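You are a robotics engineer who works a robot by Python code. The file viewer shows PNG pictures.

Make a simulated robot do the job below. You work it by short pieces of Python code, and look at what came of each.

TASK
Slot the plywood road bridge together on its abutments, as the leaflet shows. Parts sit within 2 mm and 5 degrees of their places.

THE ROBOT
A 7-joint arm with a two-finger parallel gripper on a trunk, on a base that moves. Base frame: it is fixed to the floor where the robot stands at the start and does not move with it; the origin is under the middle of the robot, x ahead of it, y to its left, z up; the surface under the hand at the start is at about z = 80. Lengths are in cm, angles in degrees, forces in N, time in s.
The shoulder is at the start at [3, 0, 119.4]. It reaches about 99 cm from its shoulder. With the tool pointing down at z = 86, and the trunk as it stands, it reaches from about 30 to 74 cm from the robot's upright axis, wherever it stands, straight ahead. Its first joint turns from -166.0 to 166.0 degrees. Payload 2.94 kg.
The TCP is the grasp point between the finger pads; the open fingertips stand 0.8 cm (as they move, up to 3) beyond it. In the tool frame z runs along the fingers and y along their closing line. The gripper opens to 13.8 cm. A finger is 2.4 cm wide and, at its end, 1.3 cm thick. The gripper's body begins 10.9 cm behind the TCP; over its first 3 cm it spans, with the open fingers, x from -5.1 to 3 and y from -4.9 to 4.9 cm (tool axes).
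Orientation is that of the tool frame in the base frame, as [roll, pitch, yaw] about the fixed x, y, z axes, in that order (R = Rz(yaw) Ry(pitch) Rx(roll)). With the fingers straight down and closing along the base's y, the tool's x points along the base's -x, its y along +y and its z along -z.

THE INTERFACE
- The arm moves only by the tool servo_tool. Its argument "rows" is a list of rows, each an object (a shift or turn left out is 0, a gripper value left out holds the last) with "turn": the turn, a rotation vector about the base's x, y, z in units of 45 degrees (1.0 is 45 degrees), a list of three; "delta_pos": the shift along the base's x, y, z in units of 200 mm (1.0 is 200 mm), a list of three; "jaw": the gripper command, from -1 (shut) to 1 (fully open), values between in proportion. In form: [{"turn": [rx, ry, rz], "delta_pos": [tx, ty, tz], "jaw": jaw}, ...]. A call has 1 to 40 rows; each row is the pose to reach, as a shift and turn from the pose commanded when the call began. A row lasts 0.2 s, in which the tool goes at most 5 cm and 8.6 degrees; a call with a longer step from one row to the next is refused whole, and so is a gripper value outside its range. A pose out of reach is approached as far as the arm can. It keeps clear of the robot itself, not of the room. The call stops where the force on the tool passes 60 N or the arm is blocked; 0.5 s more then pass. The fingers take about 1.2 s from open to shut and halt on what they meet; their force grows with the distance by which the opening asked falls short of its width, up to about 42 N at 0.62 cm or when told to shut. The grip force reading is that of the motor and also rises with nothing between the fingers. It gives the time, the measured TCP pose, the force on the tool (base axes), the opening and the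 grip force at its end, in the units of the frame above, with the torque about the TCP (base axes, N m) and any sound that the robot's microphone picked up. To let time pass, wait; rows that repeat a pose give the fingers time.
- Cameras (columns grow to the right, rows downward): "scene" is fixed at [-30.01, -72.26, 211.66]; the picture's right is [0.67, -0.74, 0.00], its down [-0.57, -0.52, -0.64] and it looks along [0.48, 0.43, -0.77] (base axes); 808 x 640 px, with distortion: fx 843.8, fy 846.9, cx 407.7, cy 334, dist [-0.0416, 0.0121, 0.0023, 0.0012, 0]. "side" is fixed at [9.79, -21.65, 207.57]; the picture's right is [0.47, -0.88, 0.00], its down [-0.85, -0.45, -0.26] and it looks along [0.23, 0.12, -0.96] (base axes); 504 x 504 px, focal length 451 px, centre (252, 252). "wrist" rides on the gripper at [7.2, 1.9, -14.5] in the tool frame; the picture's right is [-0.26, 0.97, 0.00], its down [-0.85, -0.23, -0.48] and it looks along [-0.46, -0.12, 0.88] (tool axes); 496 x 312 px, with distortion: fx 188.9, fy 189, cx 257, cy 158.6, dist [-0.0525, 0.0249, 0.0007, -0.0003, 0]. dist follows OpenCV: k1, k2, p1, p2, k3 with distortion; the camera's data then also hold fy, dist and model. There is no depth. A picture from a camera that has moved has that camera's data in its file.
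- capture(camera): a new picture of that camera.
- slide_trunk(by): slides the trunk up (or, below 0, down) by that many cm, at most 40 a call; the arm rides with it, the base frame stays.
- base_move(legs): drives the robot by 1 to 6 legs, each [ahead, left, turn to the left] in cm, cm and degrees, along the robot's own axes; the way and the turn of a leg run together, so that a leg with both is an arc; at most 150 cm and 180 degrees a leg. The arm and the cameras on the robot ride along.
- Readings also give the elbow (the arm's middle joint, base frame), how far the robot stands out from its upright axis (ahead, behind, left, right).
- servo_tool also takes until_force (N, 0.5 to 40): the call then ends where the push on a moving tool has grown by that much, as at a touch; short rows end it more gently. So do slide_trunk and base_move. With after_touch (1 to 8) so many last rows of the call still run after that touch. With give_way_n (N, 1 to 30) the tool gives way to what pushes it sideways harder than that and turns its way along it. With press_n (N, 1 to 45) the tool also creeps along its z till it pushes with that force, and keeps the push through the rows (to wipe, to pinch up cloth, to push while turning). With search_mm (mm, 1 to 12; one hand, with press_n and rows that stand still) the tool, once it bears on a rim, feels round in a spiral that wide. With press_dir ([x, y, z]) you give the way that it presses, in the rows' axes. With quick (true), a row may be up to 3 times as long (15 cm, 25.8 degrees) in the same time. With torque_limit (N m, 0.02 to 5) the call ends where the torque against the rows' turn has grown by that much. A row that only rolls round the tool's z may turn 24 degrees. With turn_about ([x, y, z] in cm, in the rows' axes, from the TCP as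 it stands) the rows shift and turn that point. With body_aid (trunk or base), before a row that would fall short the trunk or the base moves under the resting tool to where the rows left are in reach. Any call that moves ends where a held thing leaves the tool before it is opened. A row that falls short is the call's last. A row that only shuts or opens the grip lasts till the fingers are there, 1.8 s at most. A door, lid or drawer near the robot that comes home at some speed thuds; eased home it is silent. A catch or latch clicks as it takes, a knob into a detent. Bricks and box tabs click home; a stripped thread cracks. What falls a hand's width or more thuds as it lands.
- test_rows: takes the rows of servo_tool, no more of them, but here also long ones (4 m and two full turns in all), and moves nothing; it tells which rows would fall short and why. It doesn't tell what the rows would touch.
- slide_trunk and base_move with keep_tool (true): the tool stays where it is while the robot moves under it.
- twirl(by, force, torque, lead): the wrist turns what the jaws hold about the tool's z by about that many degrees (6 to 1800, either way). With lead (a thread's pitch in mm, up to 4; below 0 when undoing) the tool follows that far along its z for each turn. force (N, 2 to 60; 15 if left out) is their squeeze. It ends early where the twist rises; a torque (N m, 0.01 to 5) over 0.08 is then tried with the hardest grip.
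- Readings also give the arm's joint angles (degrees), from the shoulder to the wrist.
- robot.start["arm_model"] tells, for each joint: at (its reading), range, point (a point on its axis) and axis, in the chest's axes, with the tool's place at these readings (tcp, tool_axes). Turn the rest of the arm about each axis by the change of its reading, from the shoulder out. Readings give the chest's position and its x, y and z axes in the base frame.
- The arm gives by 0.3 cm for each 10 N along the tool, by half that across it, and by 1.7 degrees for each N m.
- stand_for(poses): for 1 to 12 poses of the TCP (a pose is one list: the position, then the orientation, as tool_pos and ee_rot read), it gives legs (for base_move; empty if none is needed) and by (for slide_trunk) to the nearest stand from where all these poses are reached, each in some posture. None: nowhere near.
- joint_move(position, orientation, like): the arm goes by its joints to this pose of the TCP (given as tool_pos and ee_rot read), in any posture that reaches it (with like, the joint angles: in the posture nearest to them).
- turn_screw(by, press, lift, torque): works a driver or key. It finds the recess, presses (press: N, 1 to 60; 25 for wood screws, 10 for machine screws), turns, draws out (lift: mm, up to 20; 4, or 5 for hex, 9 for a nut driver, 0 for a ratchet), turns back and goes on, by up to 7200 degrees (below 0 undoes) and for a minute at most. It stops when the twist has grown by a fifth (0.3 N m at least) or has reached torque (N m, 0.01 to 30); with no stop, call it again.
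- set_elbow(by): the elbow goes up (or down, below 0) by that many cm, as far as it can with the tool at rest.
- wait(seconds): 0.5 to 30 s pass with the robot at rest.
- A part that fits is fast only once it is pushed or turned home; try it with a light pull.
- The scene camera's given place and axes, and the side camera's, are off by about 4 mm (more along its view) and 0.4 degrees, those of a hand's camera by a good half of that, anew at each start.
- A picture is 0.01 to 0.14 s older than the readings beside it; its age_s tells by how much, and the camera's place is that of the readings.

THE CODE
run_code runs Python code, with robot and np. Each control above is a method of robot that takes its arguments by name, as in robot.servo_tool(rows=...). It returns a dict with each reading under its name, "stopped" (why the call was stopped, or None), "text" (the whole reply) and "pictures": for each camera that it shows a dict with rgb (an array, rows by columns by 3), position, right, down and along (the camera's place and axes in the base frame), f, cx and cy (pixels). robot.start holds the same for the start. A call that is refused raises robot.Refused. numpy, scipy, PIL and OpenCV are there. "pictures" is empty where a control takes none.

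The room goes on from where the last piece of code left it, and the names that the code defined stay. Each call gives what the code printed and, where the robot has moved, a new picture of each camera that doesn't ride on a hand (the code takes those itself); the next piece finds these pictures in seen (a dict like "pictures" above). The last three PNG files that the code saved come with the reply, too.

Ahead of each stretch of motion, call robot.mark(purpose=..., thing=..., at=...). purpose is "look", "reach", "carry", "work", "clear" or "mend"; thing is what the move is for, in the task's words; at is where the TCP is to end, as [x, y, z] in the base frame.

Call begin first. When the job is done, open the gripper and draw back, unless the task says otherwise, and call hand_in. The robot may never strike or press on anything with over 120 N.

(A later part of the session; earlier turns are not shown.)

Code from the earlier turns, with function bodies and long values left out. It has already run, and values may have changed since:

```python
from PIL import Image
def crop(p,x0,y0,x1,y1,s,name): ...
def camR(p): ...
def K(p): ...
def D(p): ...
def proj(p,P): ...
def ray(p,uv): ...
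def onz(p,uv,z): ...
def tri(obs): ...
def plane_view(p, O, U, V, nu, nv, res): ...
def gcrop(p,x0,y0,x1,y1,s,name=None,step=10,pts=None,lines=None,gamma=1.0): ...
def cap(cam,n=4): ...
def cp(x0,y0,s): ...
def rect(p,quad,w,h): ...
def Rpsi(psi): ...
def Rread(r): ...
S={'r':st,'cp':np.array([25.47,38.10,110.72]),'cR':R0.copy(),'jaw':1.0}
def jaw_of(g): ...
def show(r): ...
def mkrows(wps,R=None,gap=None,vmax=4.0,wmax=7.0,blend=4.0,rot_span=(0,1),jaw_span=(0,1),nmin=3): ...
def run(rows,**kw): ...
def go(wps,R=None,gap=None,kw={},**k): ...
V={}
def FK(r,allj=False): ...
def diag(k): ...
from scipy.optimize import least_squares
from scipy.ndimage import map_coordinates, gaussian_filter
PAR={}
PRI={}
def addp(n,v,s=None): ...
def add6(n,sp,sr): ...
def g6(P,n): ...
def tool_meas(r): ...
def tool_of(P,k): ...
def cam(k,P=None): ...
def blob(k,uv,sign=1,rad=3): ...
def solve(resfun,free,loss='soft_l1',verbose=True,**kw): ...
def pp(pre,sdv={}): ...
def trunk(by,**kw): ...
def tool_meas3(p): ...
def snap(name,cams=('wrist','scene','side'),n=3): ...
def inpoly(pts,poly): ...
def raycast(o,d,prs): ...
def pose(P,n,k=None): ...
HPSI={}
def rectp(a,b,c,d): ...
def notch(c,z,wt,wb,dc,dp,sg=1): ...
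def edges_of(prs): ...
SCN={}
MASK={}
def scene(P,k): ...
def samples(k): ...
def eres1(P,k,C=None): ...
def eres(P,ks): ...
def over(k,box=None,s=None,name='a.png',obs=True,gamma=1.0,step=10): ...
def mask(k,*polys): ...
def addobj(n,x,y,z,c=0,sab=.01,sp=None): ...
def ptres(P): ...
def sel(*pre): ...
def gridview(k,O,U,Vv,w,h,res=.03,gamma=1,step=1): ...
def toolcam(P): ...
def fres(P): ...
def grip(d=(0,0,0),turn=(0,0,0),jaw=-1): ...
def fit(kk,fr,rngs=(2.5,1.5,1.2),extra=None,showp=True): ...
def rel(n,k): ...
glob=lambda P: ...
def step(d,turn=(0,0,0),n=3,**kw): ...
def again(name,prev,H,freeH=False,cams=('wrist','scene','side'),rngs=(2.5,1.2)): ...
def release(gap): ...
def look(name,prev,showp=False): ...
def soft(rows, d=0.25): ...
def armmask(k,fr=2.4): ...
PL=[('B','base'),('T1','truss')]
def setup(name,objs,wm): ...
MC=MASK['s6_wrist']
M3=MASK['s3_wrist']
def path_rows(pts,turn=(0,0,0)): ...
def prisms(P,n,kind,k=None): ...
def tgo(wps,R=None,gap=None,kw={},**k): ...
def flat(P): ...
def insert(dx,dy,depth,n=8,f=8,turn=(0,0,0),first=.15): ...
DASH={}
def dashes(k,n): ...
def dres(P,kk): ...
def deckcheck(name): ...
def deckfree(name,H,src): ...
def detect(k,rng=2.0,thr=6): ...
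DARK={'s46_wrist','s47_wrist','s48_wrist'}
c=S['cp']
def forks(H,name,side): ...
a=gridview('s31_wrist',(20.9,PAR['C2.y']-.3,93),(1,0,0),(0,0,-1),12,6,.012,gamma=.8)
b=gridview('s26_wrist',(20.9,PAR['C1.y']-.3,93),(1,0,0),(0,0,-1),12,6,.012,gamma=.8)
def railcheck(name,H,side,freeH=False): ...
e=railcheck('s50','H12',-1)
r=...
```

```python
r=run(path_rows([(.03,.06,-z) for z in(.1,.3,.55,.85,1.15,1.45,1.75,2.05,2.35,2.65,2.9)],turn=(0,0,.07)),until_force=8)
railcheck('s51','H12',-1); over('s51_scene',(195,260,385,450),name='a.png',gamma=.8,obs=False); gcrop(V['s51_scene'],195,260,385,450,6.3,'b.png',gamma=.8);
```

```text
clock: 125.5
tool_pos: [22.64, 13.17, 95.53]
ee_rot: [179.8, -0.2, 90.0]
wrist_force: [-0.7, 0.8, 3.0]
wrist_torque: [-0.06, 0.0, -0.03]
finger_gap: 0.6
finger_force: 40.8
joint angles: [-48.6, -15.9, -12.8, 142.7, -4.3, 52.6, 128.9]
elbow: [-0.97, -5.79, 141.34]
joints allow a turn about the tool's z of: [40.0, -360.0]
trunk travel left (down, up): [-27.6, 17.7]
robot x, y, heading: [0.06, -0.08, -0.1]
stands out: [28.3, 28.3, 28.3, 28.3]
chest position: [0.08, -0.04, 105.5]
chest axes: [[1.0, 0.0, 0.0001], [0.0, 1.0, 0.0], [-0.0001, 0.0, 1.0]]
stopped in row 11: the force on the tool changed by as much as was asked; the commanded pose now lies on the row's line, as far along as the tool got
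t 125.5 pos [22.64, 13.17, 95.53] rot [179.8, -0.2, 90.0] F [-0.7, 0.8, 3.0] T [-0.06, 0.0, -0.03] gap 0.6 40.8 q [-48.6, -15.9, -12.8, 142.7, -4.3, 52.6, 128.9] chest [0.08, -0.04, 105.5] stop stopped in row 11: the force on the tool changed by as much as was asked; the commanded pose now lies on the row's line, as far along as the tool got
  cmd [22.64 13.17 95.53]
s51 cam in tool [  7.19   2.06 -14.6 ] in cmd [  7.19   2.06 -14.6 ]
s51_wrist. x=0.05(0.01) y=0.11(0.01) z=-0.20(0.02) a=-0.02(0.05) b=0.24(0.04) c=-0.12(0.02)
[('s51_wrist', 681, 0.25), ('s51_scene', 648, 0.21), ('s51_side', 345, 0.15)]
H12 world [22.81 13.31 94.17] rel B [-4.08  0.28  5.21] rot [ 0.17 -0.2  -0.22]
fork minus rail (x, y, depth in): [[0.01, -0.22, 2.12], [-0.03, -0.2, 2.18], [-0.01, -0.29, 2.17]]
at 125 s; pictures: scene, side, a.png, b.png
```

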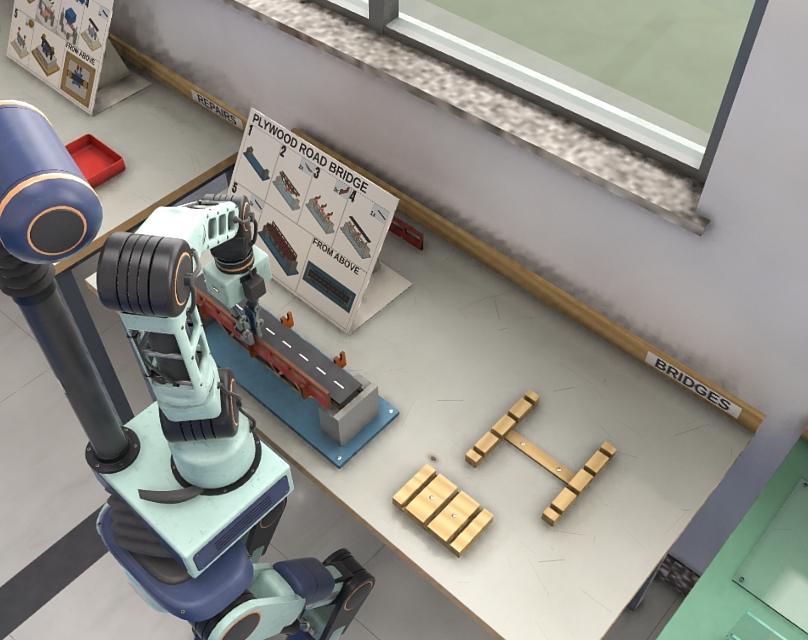

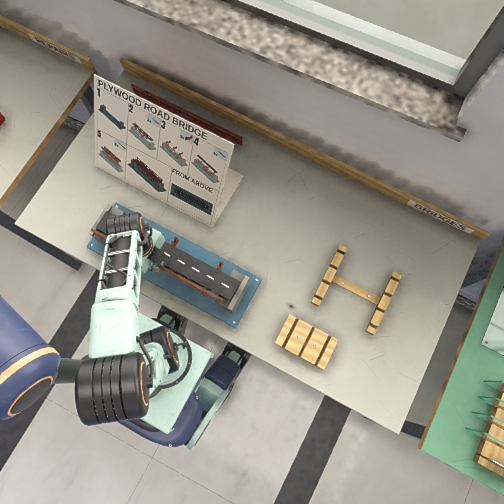

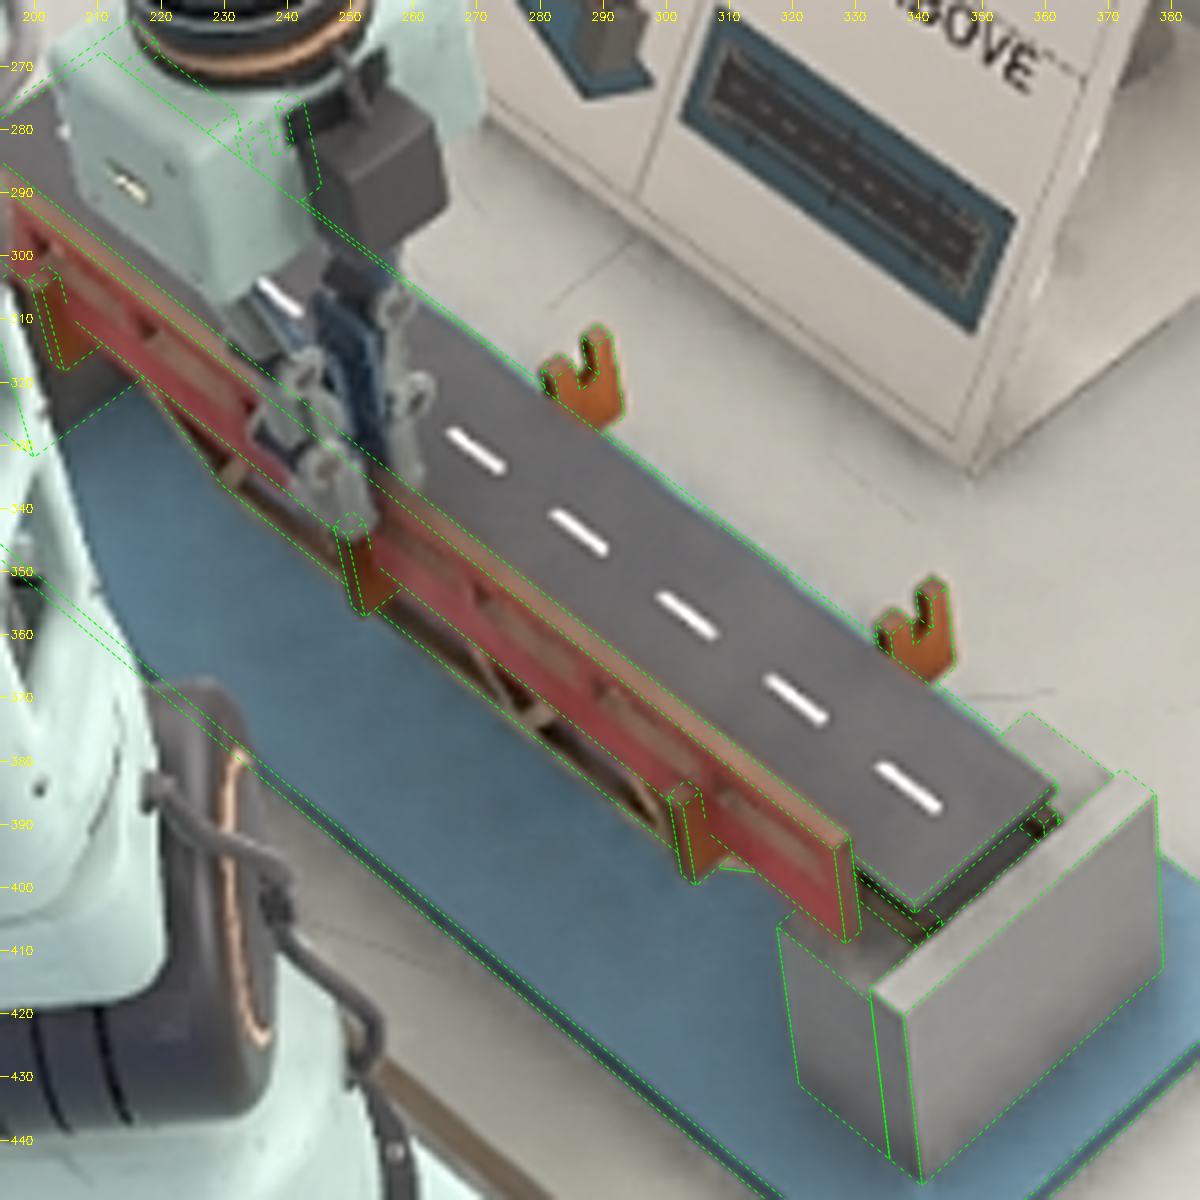

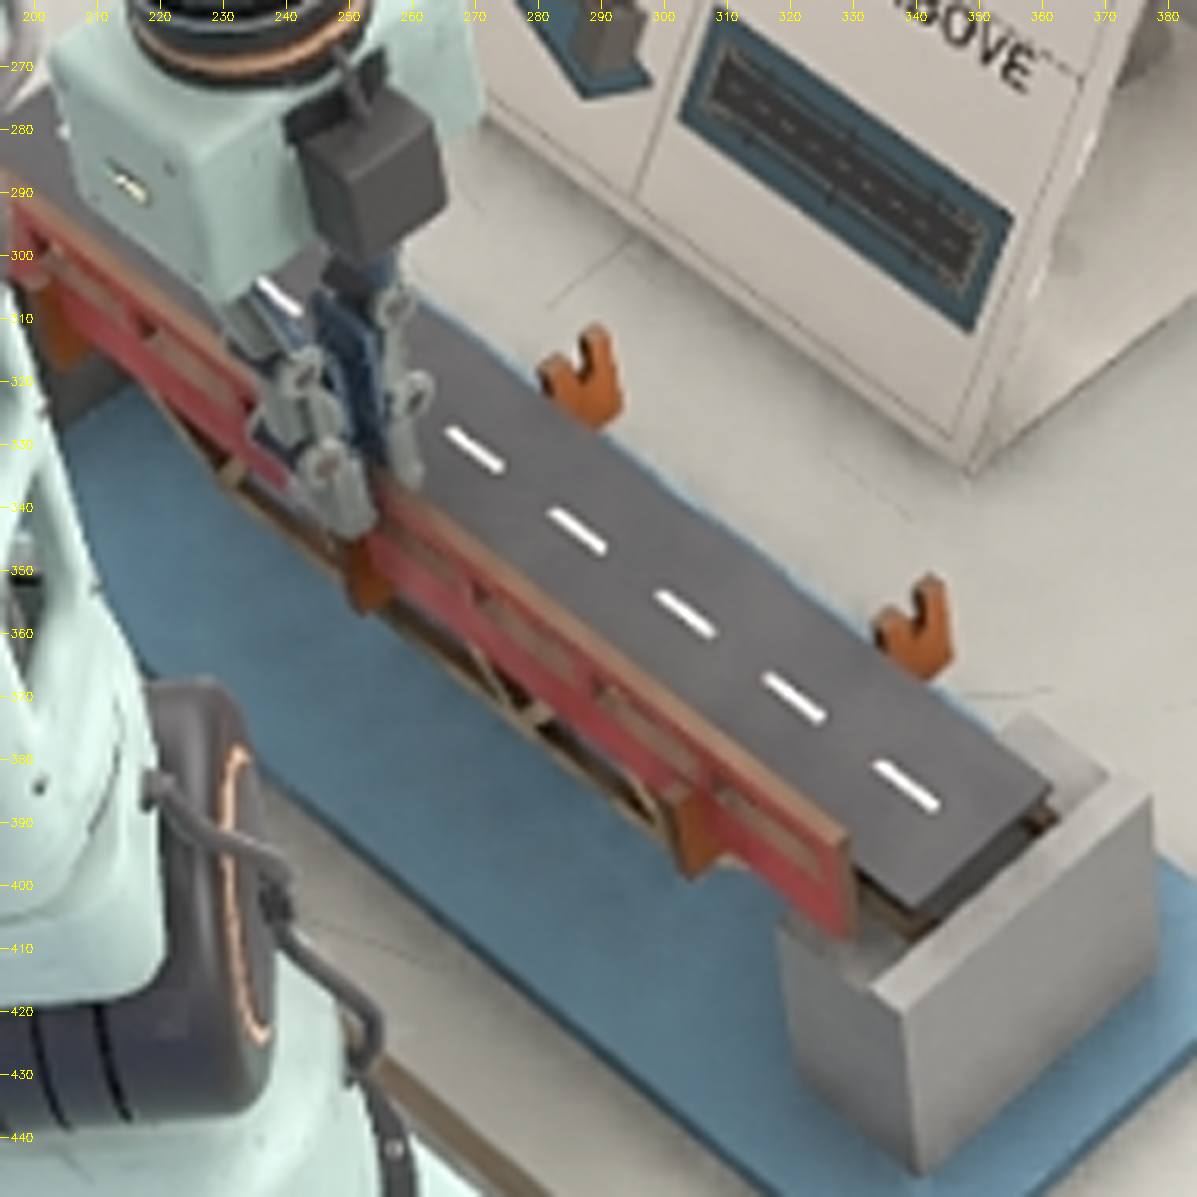

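```python
def shift(k0,k1,X,rad=6):
    u,v=proj(cam(k0),X)[0]; yy,xx=np.mgrid[-rad:rad+1,-rad:rad+1]; A=V[k0]['rgbf']; Bm=V[k1]['rgbf']
    ga=lambda im,du,dv:np.stack([map_coordinates(im[...,c],[yy+v+dv,xx+u+du],order=3) for c in range(3)],-1)
    x0,y0=int(u)-20,int(v)-20; A=A[y0:y0+41,x0:x0+41].astype(float); Bm=Bm[y0:y0+41,x0:x0+41].astype(float); u-=x0; v-=y0
    A=gaussian_filter(A,(.6,.6,0)); Bm=gaussian_filter(Bm,(.6,.6,0))
    a=ga(A,0,0); o=least_squares(lambda p:(ga(Bm,p[0],p[1])*p[2]+p[3]-a).ravel(),[0,0,1,0],diff_step=1e-3,x_scale=[1,1,.1,10])
    c=cam(k0); uv=proj(c,X)[0]; return onz(c,[uv+o.x[:2]],X[2])[0]-X
def P_(n,*a): R,t=pose(PAR,n); return t+R@np.array(a,float)
for cm in('scene','side'):
    for nm,X in(('dash-4',P_('D1',0,-18.04,0)),('dash-3',P_('D1',0,-13.5,0)),('dash-2',P_('D1',0,-9,0)),('C3far',P_('C3',4.5,0,.3)),('C2far',P_('C2',4.5,0,.3))):
        print(cm,nm,shift('s50_'+cm,'s51_'+cm,X,5 if cm=='scene' else 4))
diag('s50_wrist'); diag('s51_wrist')
save=dict(PAR)
def rebase(n,sp=.12,sa=.3):
    for a in 'xyz': PRI[n+'.'+a]=(PAR[n+'.'+a],sp if a!='z' else .04)
    for a in 'abc': PRI[n+'.'+a]=(PAR[n+'.'+a],sa)
for n in('D1','C1','C2','C3','T1','T2'): rebase(n,sa=.3 if n[0]=='C' else .1)
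kk=['s51_wrist','s51_scene','s51_side']
for it in range(2):
    dashes(kk[0],'D1')
    for k in kk[1:]:
        dashes(k,'D1'); DASH[k]=('D1',[q for q in DASH[k][1] if q[0]<-1])
    fit(kk,sel('s51_','D1.','C2.','C3.'),(1.5,),extra=lambda P:dres(P,kk),showp=it==1)
for n in('D1','C2','C3'): rel(n,None)
rel('H12','s51_wrist'); forks('H12','s51',-1);
```

```text
scene dash-4 [-0.08  0.09  0.  ]
scene dash-3 [-0.08  0.1  -0.  ]
scene dash-2 [-0.09  0.08  0.  ]
scene C3far [-0.01  0.06 -0.  ]
scene C2far [-0.05  0.07  0.  ]
side dash-4 [-0.1  -0.01  0.  ]
side dash-3 [-0.11 -0.01  0.  ]
side dash-2 [-0.1  0.   0. ]
side C3far [-0.04  0.01  0.  ]
side C2far [-0.13 -0.07  0.  ]
s50_wrist FK [22.86 12.91 97.74] read [22.72, 12.95, 97.91] cmd [22.85 13.21 97.97] fromcam [22.77 12.87 97.87] | rot err FK [ 0.05  0.11 -0.33] read [ 0.2   0.1  -0.28] cam [-0.01  0.21 -0.4 ]
s51_wrist FK [22.83 13.2  95.45] read [22.64, 13.17, 95.53] cmd [22.64 13.17 95.53] fromcam [22.74 13.13 95.65] | rot err FK [ 0.03 -0.   -0.03] read [0. 0. 0.] cam [-0.13  0.18 -0.1 ]
C2. x=26.83(0.01) y=13.12(0.02) z=90.55(0.03) a=-0.22(0.20) b=-0.42(0.24) c=0.00(0.21)
C3. x=26.84(0.01) y=-0.90(0.02) z=90.55(0.02) a=-0.22(0.24) b=-0.34(0.22) c=-0.24(0.15)
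D1. x=26.75(0.01) y=13.04(0.02) z=91.11(0.03) a=-0.46(0.08) b=1.24(0.10) c=-0.13(0.04)
s51_wrist. x=-0.04(0.01) y=0.09(0.02) z=-0.17(0.02) a=-0.09(0.06) b=0.05(0.05) c=0.04(0.03)
[('s51_wrist', 673, 0.15), ('s51_scene', 652, 0.23), ('s51_side', 317, 0.14)]
D1 world [26.75 13.04 91.11] rel B [-0.14  0.01  2.15] rot [-0.47  1.24 -0.19]
C2 world [26.83 13.12 90.55] rel B [-0.06  0.09  1.59] rot [-0.22 -0.42 -0.05]
C3 world [26.84 -0.9  90.55] rel B [ -0.06 -13.94   1.59] rot [-0.22 -0.34 -0.29]
H12 world [22.72 13.29 94.2 ] rel B [-4.17  0.26  5.24] rot [ 0.1  -0.39 -0.06]
fork minus rail (x, y, depth in): [[0.13, -0.2, 2.1], [-0.02, -0.17, 2.12], [-0.01, -0.18, 2.15]]
at 125 s; pictures: none, as the robot has not moved
```

```python
r=run(path_rows([(.03,-.11,.07)]))
def whole(name,H,side,fr=('D1.','C2.','C3.')):
    snap(name); kk=setup(name,PL+[(H,'rail')],MC)
    for it in range(2):
        dashes(kk[0],'D1')
        for k in kk[1:]:
            dashes(k,'D1'); DASH[k]=('D1',[q for q in DASH[k][1] if q[0]<-1])
        fit(kk,sel(name+'_',*fr),(2.5,) if it==0 else (1.2,),extra=lambda P:dres(P,kk),showp=it==1)
    for n in('D1','C2','C3'): rel(n,None)
    rel(H,name+'_wrist'); return forks(H,name,side)
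whole('s52','H12',-1); diag('s52_wrist')
for cm in('scene','side'):
    for nm,X in(('dash-4',P_('D1',0,-18.04,0)),('dash-2',P_('D1',0,-9,0)),('C3far',P_('C3',4.5,0,.3)),('C2far',P_('C2',4.5,0,.3))):
        print(cm,nm,shift('s50_'+cm,'s52_'+cm,X,5 if cm=='scene' else 4))
```

```text
t 126.0 pos [22.94, 13.07, 95.64] rot [179.9, -0.2, 90.0] F [-0.4, 0.3, 0.1] T [0.01, 0.0, 0.0] gap 0.6 41.5 q [-48.4, -15.8, -13.1, 142.6, -4.3, 52.8, 128.4] chest [0.07, -0.03, 105.51] stop None
  cmd [22.67 13.06 95.6 ]
s52 cam in tool [  7.05   1.92 -14.42] in cmd [  7.06   2.21 -14.46]
C2. x=26.87(0.01) y=13.08(0.02) z=90.52(0.02) a=-0.16(0.20) b=0.07(0.21) c=0.12(0.14)
C3. x=26.86(0.01) y=-0.95(0.01) z=90.52(0.02) a=-0.20(0.24) b=0.23(0.18) c=-0.43(0.13)
D1. x=26.81(0.01) y=13.03(0.01) z=91.08(0.03) a=-0.47(0.07) b=1.27(0.10) c=-0.12(0.04)
s52_wrist. x=-0.12(0.01) y=0.04(0.02) z=-0.09(0.02) a=-0.18(0.05) b=-0.04(0.05) c=0.01(0.03)
[('s52_wrist', 680, 0.15), ('s52_scene', 667, 0.15), ('s52_side', 304, 0.1)]
D1 world [26.81 13.03 91.08] rel B [-0.07  0.    2.12] rot [-0.47  1.27 -0.17]
C2 world [26.87 13.08 90.52] rel B [-0.01  0.05  1.57] rot [-0.16  0.07  0.06]
C3 world [26.86 -0.95 90.52] rel B [ -0.04 -13.99   1.56] rot [-0.21  0.23 -0.49]
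H12 world [22.81 13.07 94.31] rel B [-4.08  0.04  5.35] rot [-0.01 -0.35 -0.08]
fork minus rail (x, y, depth in): [[0.04, 0.03, 2.02], [-0.05, 0.01, 2.02], [-0.05, 0.01, 2.03]]
s52_wrist FK [22.9  13.02 95.46] read [22.94, 13.07, 95.64] cmd [22.67 13.06 95.6 ] fromcam [22.92 12.89 95.58] | rot err FK [-0.06  0.2  -0.02] read [-0.   0.1  0. ] cam [-0.12  0.22 -0.07]
scene dash-4 [-0.01  0.01  0.  ]
scene dash-2 [-0.02  0.02  0.  ]
scene C3far [ 0.01 -0.03  0.  ]
scene C2far [-0.04 -0.02  0.  ]
side dash-4 [-0.02  0.05  0.  ]
side dash-2 [-0.03  0.07  0.  ]
side C3far [0.05 0.   0.  ]
side C2far [-0.06 -0.07  0.  ]
at 126 s; pictures: scene, side
```

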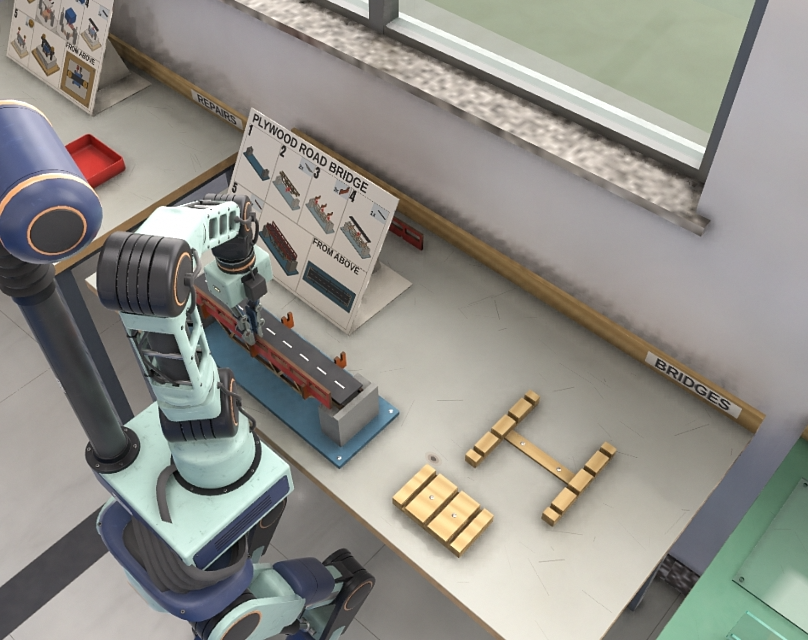

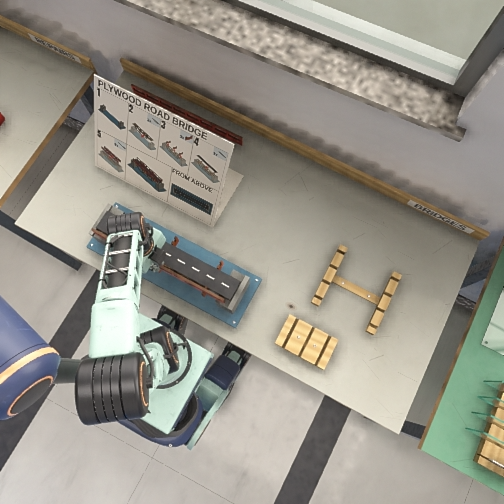

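```python
robot.mark(purpose='clear',thing='first railing',at=[22.8,13.06,112.5])
release(2.6)
trunk(17)
snap('s53')
addobj('N1',22.8,13.07,94.3,0,sab=.6); PL.append(('N1','rail'))
kk=setup('s53',PL,M3)
gcrop(V['s53_wrist'],170,0,390,250,4.5,'a.png',gamma=.8)
print(robot.stand_for(poses=[[70.1,33.7,85.5,180,0,90],[67,33.7,114,180,0,90],[31,13.05,95.5,180,0,90]])['text'])
robot.mark(purpose='reach',thing='second railing',at=[70.1,33.7,85.5])
r=robot.base_move(legs=[[0,25,0]]); S['r']=r; print(r['text'])
S['cp']=np.array(r['tool_pos'],float); S['cR']=Rread(r)
p=snap('s54'); diag('s54_wrist'); gcrop(p,0,0,496,312,2.8,'b.png',step=20);
```

```text
t 127.2 pos [22.96, 13.03, 95.64] rot [179.9, -0.1, 90.0] F [0.0, 0.1, 0.6] T [0.02, -0.02, -0.02] gap 2.6 0.0 q [-48.4, -15.8, -13.1, 142.6, -4.3, 52.8, 128.4] chest [0.08, -0.04, 105.51] stop None
  cmd [22.67 13.06 95.6 ]
t 129.7 pos [22.91, 12.93, 112.52] rot [179.9, -0.1, 90.0] F [0.4, -0.1, -0.3] T [0.0, 0.05, -0.01] gap 2.6 0.1 q [-48.7, -15.7, -13.4, 142.8, -4.4, 52.6, 128.5] chest [-0.0, -0.01, 122.71] stop None
  cmd [ 22.67  13.06 112.8 ]
s53 cam in tool [  7.16   1.96 -14.51] in cmd [  7.05   2.22 -14.22]
legs: None
by: None
clock: 132.4
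tool_pos: [22.78, 38.8, 112.56]
ee_rot: [179.9, -0.1, 90.1]
wrist_force: [0.2, 0.4, 0.0]
wrist_torque: [-0.03, 0.01, 0.02]
finger_gap: 2.6
finger_force: 0.1
joint angles: [-48.7, -15.8, -13.3, 142.7, -4.4, 52.8, 128.6]
elbow: [-0.5, 20.22, 158.14]
trunk travel left (down, up): [-44.6, 0.8]
robot x, y, heading: [0.13, 25.61, 0.1]
stands out: [28.3, 28.3, 28.3, 28.3]
chest position: [-0.13, 25.71, 122.52]
chest axes: [[1.0, 0.0031, 0.0], [-0.0031, 1.0, -0.0003], [0.0, 0.0003, 1.0]]
s54 cam in tool [  7.09   1.97 -14.54] in cmd [  7.09   1.97 -14.54]
s54_wrist FK [ 22.62  38.73 112.41] read [22.78, 38.8, 112.56] cmd [ 22.78  38.8  112.56] fromcam [ 22.81  38.63 112.64] | rot err FK [-0.04  0.17 -0.15] read [0. 0. 0.] cam [-0.25  0.14  0.  ]
at 132 s; pictures: scene, side, a.png, b.png
```

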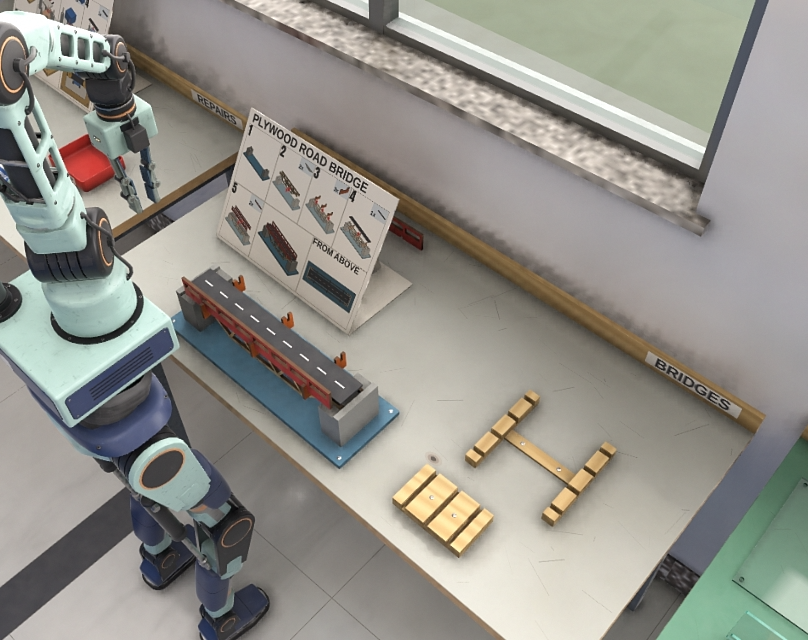

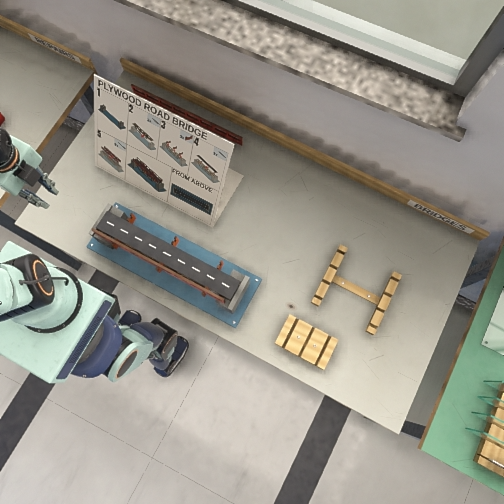

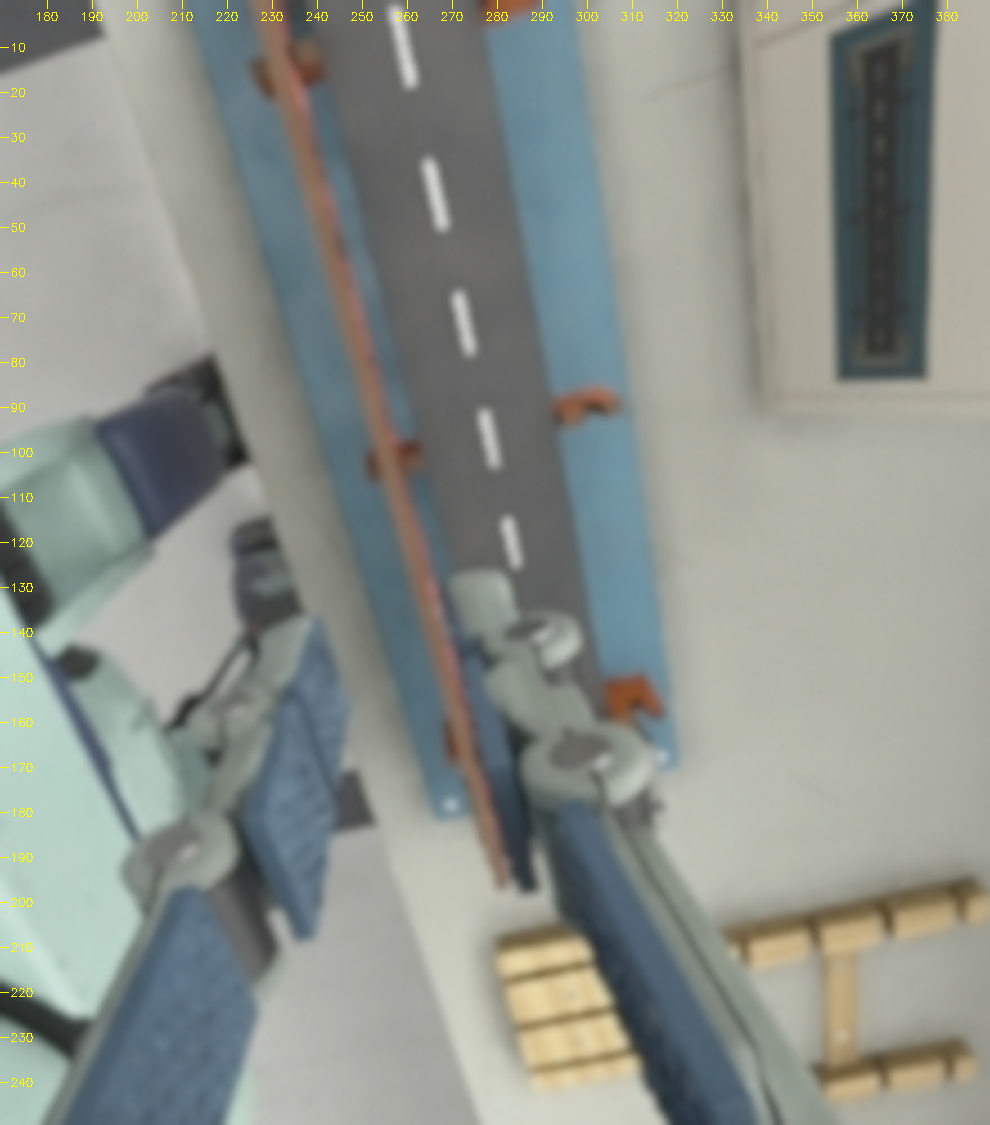

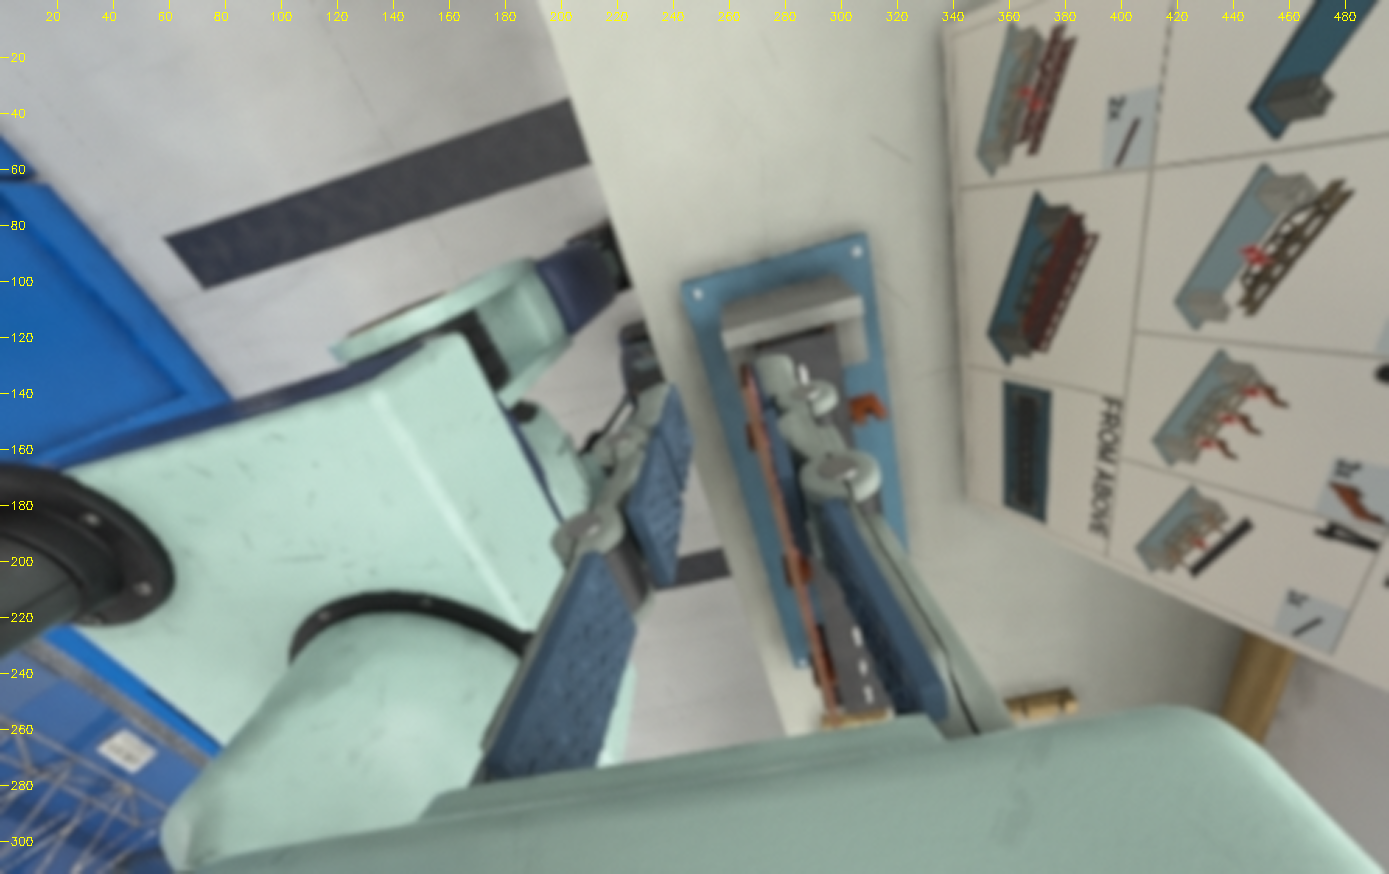

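```python
_FK=FK
def FK(r,allj=False):
    P,Rt,J=_FK(r,True); ch=np.array(r['chest position']); A=np.array(r['chest axes']).T; u,s,vt=np.linalg.svd(A); A=u@vt
    P=A@(P-ch)+ch; J=(J-ch)@A.T+ch
    return (P,A@Rt,J) if allj else (P,A@Rt)
V['s54_wrist']['tm']=tool_meas3(V['s54_wrist']); diag('s54_wrist')
kk=setup('s53',PL,M3)+setup('s54',PL,M3)
for n in('D1','C1','C2','C3','T1','T2'): rebase(n,sa=.5 if n[0]=='C' else .3)
PRI['D1.z']=(91,.1); PRI['D1.b']=(0,.3); PRI['D1.a']=(0,.3)
for it in range(2):
    for k in kk: dashes(k,'D1')
    fit(kk,sel('s53_','s54_','N1.','D1.','C1.','C2.','C3.'),(2.5,) if it==0 else (1.2,),extra=lambda P:dres(P,kk),showp=it==1)
for n in('N1','D1','C1','C2','C3'): rel(n,None)
for n in('leafTL','leafTR'): print(n,tri([(cam(k),uv) for k,uv in PTX[n]])[0])
print('leaflet top from wrist',onz(cam('s46_side'),[(93.7,73.6),(233.9,143.7)],107))
fit(['r2_side','r2_scene'],sel('R2.'))
for wps in([(50,35,114.5),(67.5,33.8,114.5),(70.1,33.75,103),(70.1,33.75,85.4)],):
    rows=soft(mkrows(wps,Rpsi(-89.9),blend=[8,5,4])); print(len(rows),robot.test_rows(rows=rows)['text'])
    print(np.round(np.array([q['delta_pos'] for q in rows])*20+S['cp'],1).tolist())
gcrop(V['s54_scene'],160,250,410,475,5.5,'a.png');
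```

```text
s54_wrist FK [ 22.58  38.8  112.41] read [22.78, 38.8, 112.56] cmd [ 22.78  38.8  112.56] fromcam [ 22.81  38.63 112.64] | rot err FK [-0.06  0.17  0.03] read [0. 0. 0.] cam [-0.25  0.14  0.  ]
C1. x=26.89(0.01) y=27.08(0.02) z=90.50(0.02) a=-0.43(0.33) b=0.24(0.26) c=0.75(0.18)
C2. x=26.88(0.01) y=13.08(0.02) z=90.51(0.02) a=-0.32(0.27) b=-0.01(0.23) c=0.31(0.15)
C3. x=26.87(0.01) y=-0.97(0.02) z=90.53(0.03) a=0.05(0.28) b=0.17(0.28) c=-0.35(0.14)
D1. x=26.84(0.01) y=13.04(0.01) z=91.00(0.02) a=-0.20(0.06) b=0.21(0.27) c=-0.03(0.03)
N1. x=22.85(0.01) y=13.11(0.03) z=94.30(0.03) a=0.15(0.10) b=0.28(0.15) c=0.02(0.03)
s53_wrist. x=-0.01(0.02) y=0.05(0.03) z=-0.05(0.04) a=0.02(0.06) b=-0.01(0.05) c=0.07(0.04)
s54_wrist. x=0.03(0.03) y=-0.05(0.03) z=-0.03(0.04) a=0.05(0.05) b=0.00(0.06) c=0.10(0.05)
[('s53_wrist', 538, 0.24), ('s53_scene', 720, 0.15), ('s53_side', 284, 0.06), ('s54_wrist', 342, 0.19), ('s54_scene', 969, 0.15), ('s54_side', 474, 0.07)]
N1 world [22.85 13.11 94.3 ] rel B [-4.03  0.08  5.34] rot [ 0.15  0.28 -0.04]
D1 world [26.84 13.04 91.  ] rel B [-0.05  0.    2.04] rot [-0.2   0.21 -0.08]
C1 world [26.89 27.08 90.5 ] rel B [ 0.02 14.05  1.55] rot [-0.43  0.24  0.7 ]
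C2 world [26.88 13.08 90.51] rel B [-0.01  0.05  1.55] rot [-0.32 -0.01  0.25]
C3 world [26.87 -0.97 90.53] rel B [ -0.03 -14.     1.58] rot [ 0.04  0.17 -0.41]
leafTL [ 57.38  50.4  106.19]
leafTR [ 56.92   8.26 106.27]
leaflet top from wrist [[ 57.06  49.78 107.  ]
 [ 56.63   8.03 107.  ]]
R2. x=69.95(0.03) y=33.59(0.04) z=84.41(0.04) a=-0.00(0.01) b=0.00(0.01) c=-0.02(0.08)
[('r2_side', 97, 0.16), ('r2_scene', 62, 0.14)]
22 every row is in reach
[[23.6, 38.7, 112.6], [26.1, 38.3, 112.8], [29.6, 37.8, 113.0], [33.5, 37.3, 113.3], [37.4, 36.8, 113.6], [41.3, 36.2, 113.9], [45.2, 35.7, 114.1], [49.1, 35.2, 114.3], [53.0, 34.8, 114.4], [57.0, 34.5, 114.5], [60.9, 34.3, 114.5], [64.8, 34.0, 114.2], [67.8, 33.8, 111.8], [69.0, 33.8, 108.0], [69.7, 33.8, 104.1], [70.1, 33.8, 100.2], [70.1, 33.8, 96.2], [70.1, 33.8, 92.3], [70.1, 33.8, 88.7], [70.1, 33.8, 86.3], [70.1, 33.8, 85.6], [70.1, 33.8, 85.4]]
at 132 s; pictures: scene, side, a.png
```

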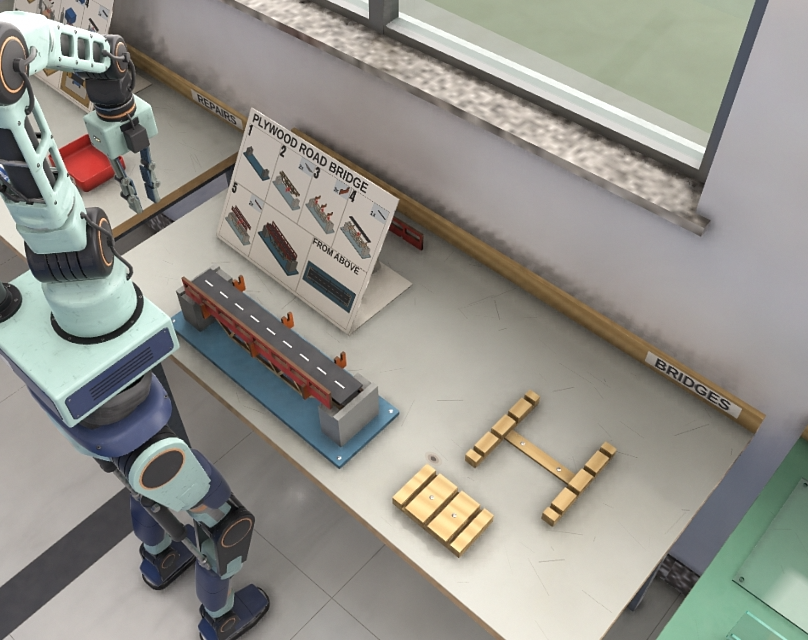

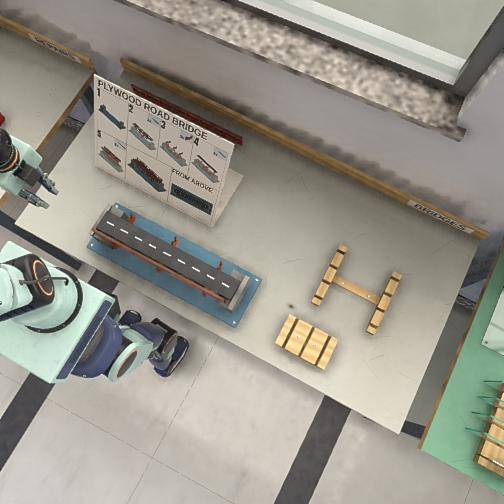

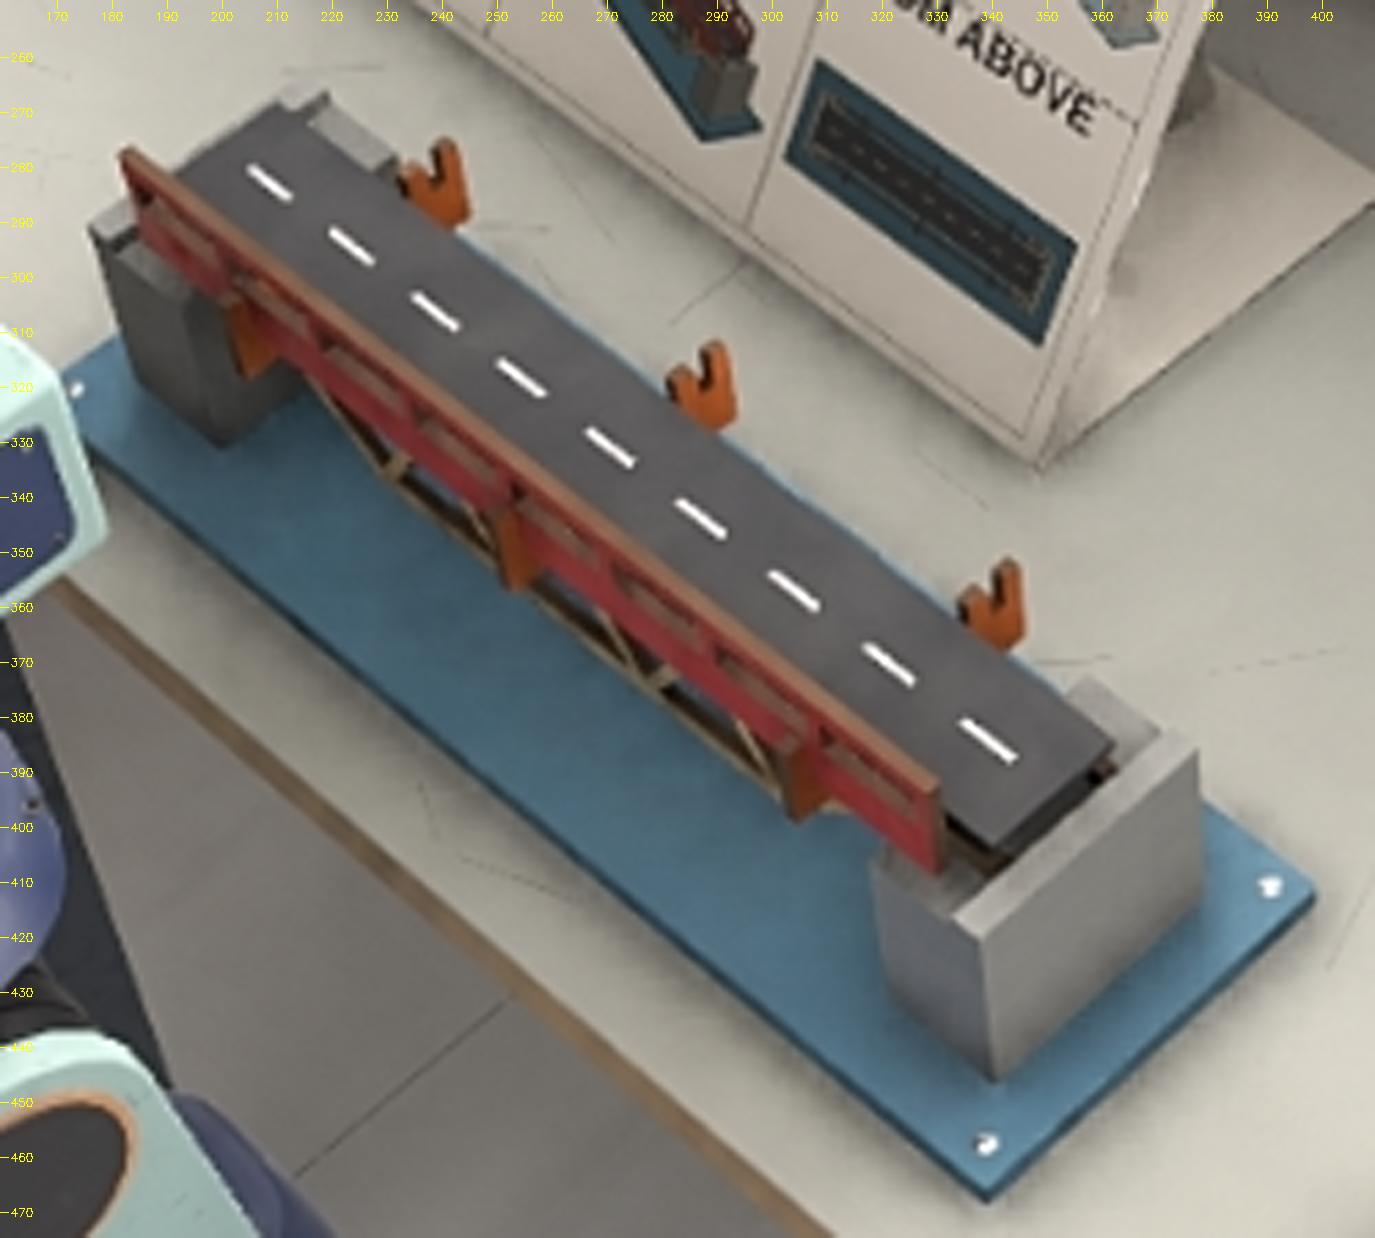

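```python
r=tgo([(50,35,114.5),(67.5,33.7,114.5),(70.0,33.65,104),(70.0,33.65,96)],Rpsi(-89.95),blend=[8,5,3])
if r:
    p=snap('s55'); diag('s55_wrist'); J=FK(S['r'],True)[2]; print(J[[1,3,5]]); gcrop(p,0,0,496,312,2.8,'a.png',step=20,gamma=.7);
```

```text
20 every row is in reach
t 137.2 pos [70.0, 33.62, 96.0] rot [179.9, -0.1, 90.1] F [-0.2, -0.2, 0.3] T [0.02, 0.0, -0.02] gap 2.6 0.0 q [-15.7, 67.4, -23.2, 48.4, 23.3, 67.8, 87.1] chest [-0.11, 25.66, 122.52] stop None
  cmd [70.   33.65 96.  ]
s55 cam in tool [  7.07   2.06 -14.66] in cmd [  7.02   2.03 -14.68]
s55_wrist FK [69.94 33.64 95.85] read [70.0, 33.62, 96.0] cmd [70.   33.65 96.  ] fromcam [70.13 33.47 96.18] | rot err FK [0.14 0.1  0.1 ] read [ 0.1  -0.1   0.05] cam [0.04 0.05 0.11]
[[  2.89  25.67 122.52]
 [ 36.4   33.8  133.44]
 [ 69.99  33.57 123.05]]
at 137 s; pictures: scene, side, a.png
```

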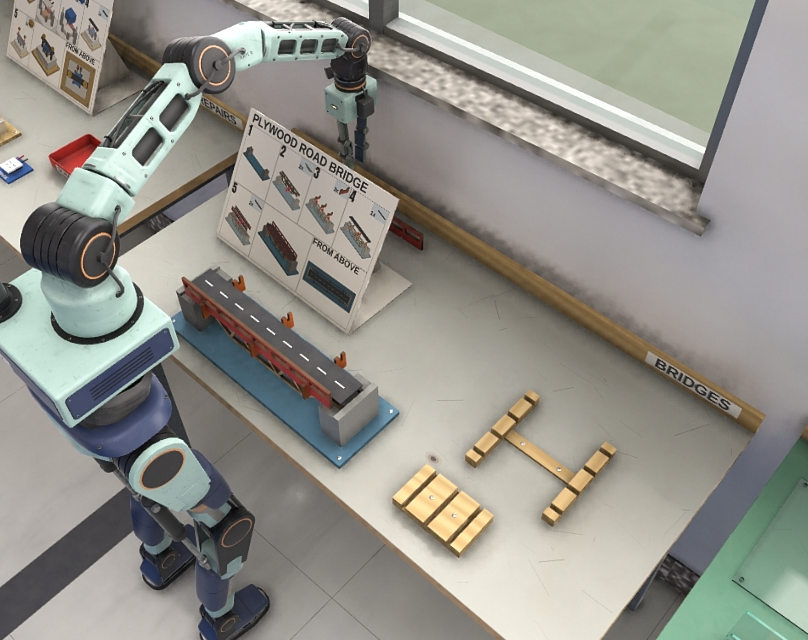

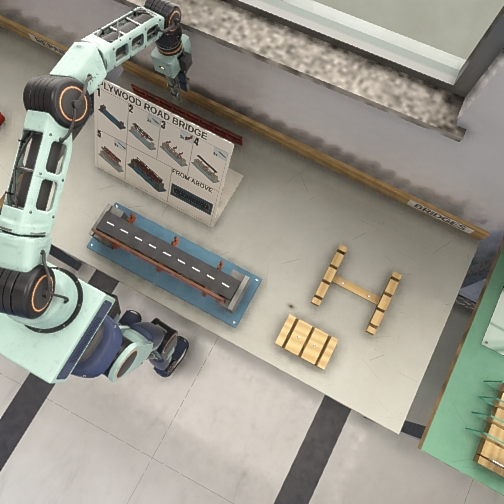

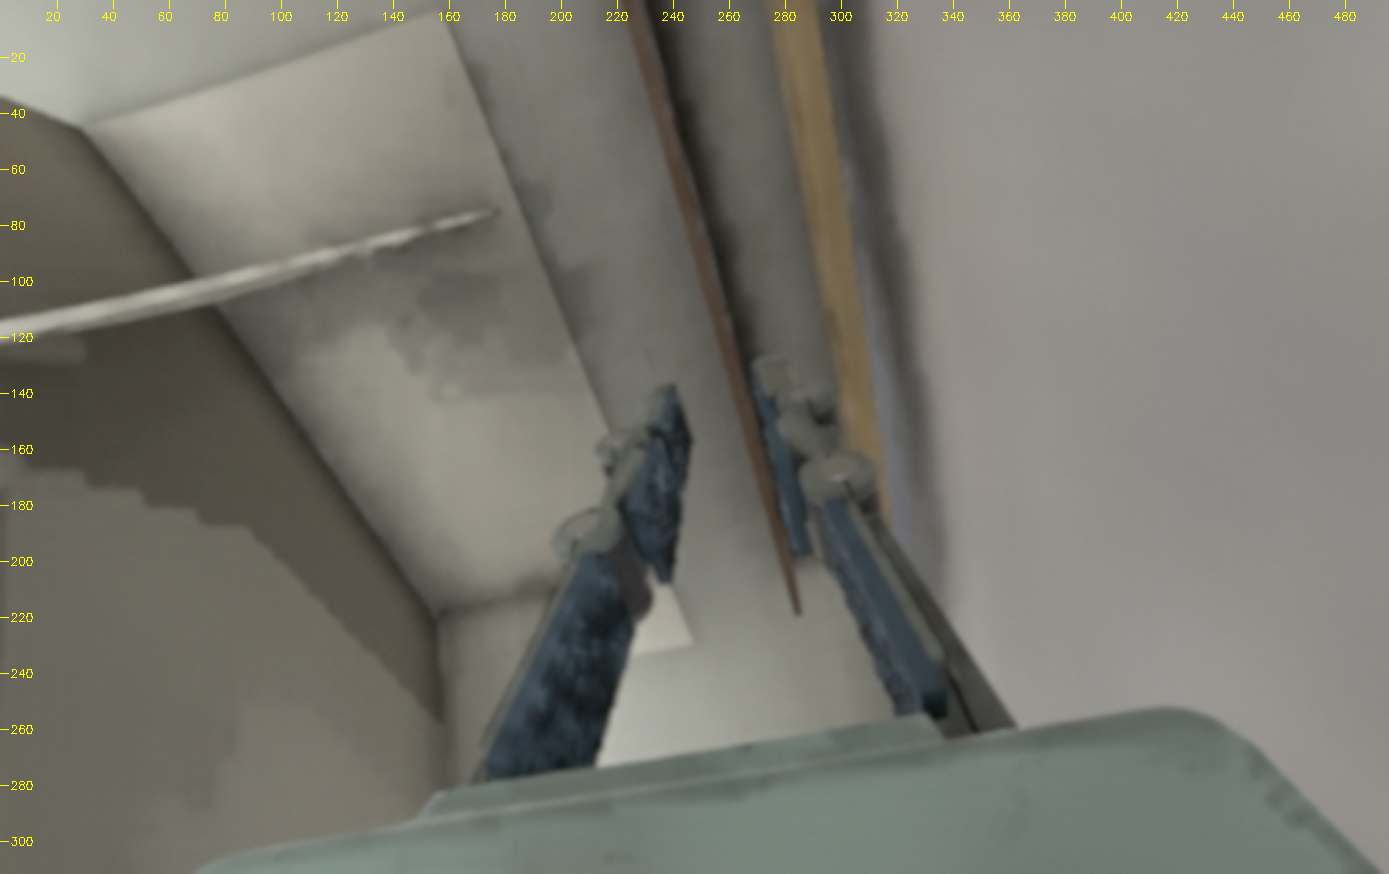

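```python
DARK|={'s55_wrist','s56_wrist','s57_wrist'}
SCN['s55_wrist']=[('R2','rail')]; MASK['s55_wrist']=M3
fit(['s55_wrist','r2_side','r2_scene'],sel('R2.','s55_'),(3,2,1.2)); t,R=tool_of(PAR,'s55_wrist'); print(t, onz(cam('s55_wrist'),[(284.5,219.3)],84.4))
G=np.array([PAR['R2.x'],PAR['R2.y']])
if np.abs(G-t[:2]).max()<.5:
    run(soft(mkrows([(G[0]+.05,G[1]+.05,85.5)],Rpsi(-90+PAR['R2.c']),vmax=2.5),.15))
    t,R=look('s56','s55',True); over('s56_wrist',(180,0,340,280),name='b.png',gamma=.6); print(FK(S['r'],True)[2][[1,3,5]])
```

```text
R2. x=69.96(0.03) y=33.61(0.03) z=84.39(0.03) a=-0.00(0.01) b=0.00(0.01) c=0.02(0.07)
s55_wrist. x=-0.04(0.03) y=-0.00(0.05) z=0.00(0.05) a=-0.00(0.08) b=0.02(0.08) c=-0.04(0.07)
[('s55_wrist', 156, 0.1), ('r2_side', 97, 0.16), ('r2_scene', 62, 0.14)]
[69.97 33.6  95.98] [[69.9  13.78 84.4 ]]
t 139.0 pos [70.04, 33.5, 85.51] rot [179.9, -0.1, 90.1] F [-0.1, -0.3, 0.3] T [0.0, 0.01, 0.01] gap 2.6 0.1 q [-14.5, 77.6, -21.4, 45.1, 24.3, 60.5, 87.2] chest [-0.04, 25.69, 122.62] stop None
  cmd [70.01 33.66 85.5 ]
s56 cam in tool [  7.3    1.97 -14.56] in cmd [  7.12   1.96 -14.59]
s56_wrist. x=-0.15(0.01) y=-0.00(0.05) z=0.02(0.05) a=-0.00(0.08) b=0.01(0.08) c=-0.02(0.05)
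[('s56_wrist', 197, 0.14)]
tool [69.87 33.56 85.54] err [-0.14 -0.1   0.04] [ 0.07 -0.02  0.07]
[[  2.96  25.7  122.62]
 [ 37.96  33.58 127.24]
 [ 69.98  33.53 112.7 ]]
at 139 s; pictures: scene, side, b.png
```

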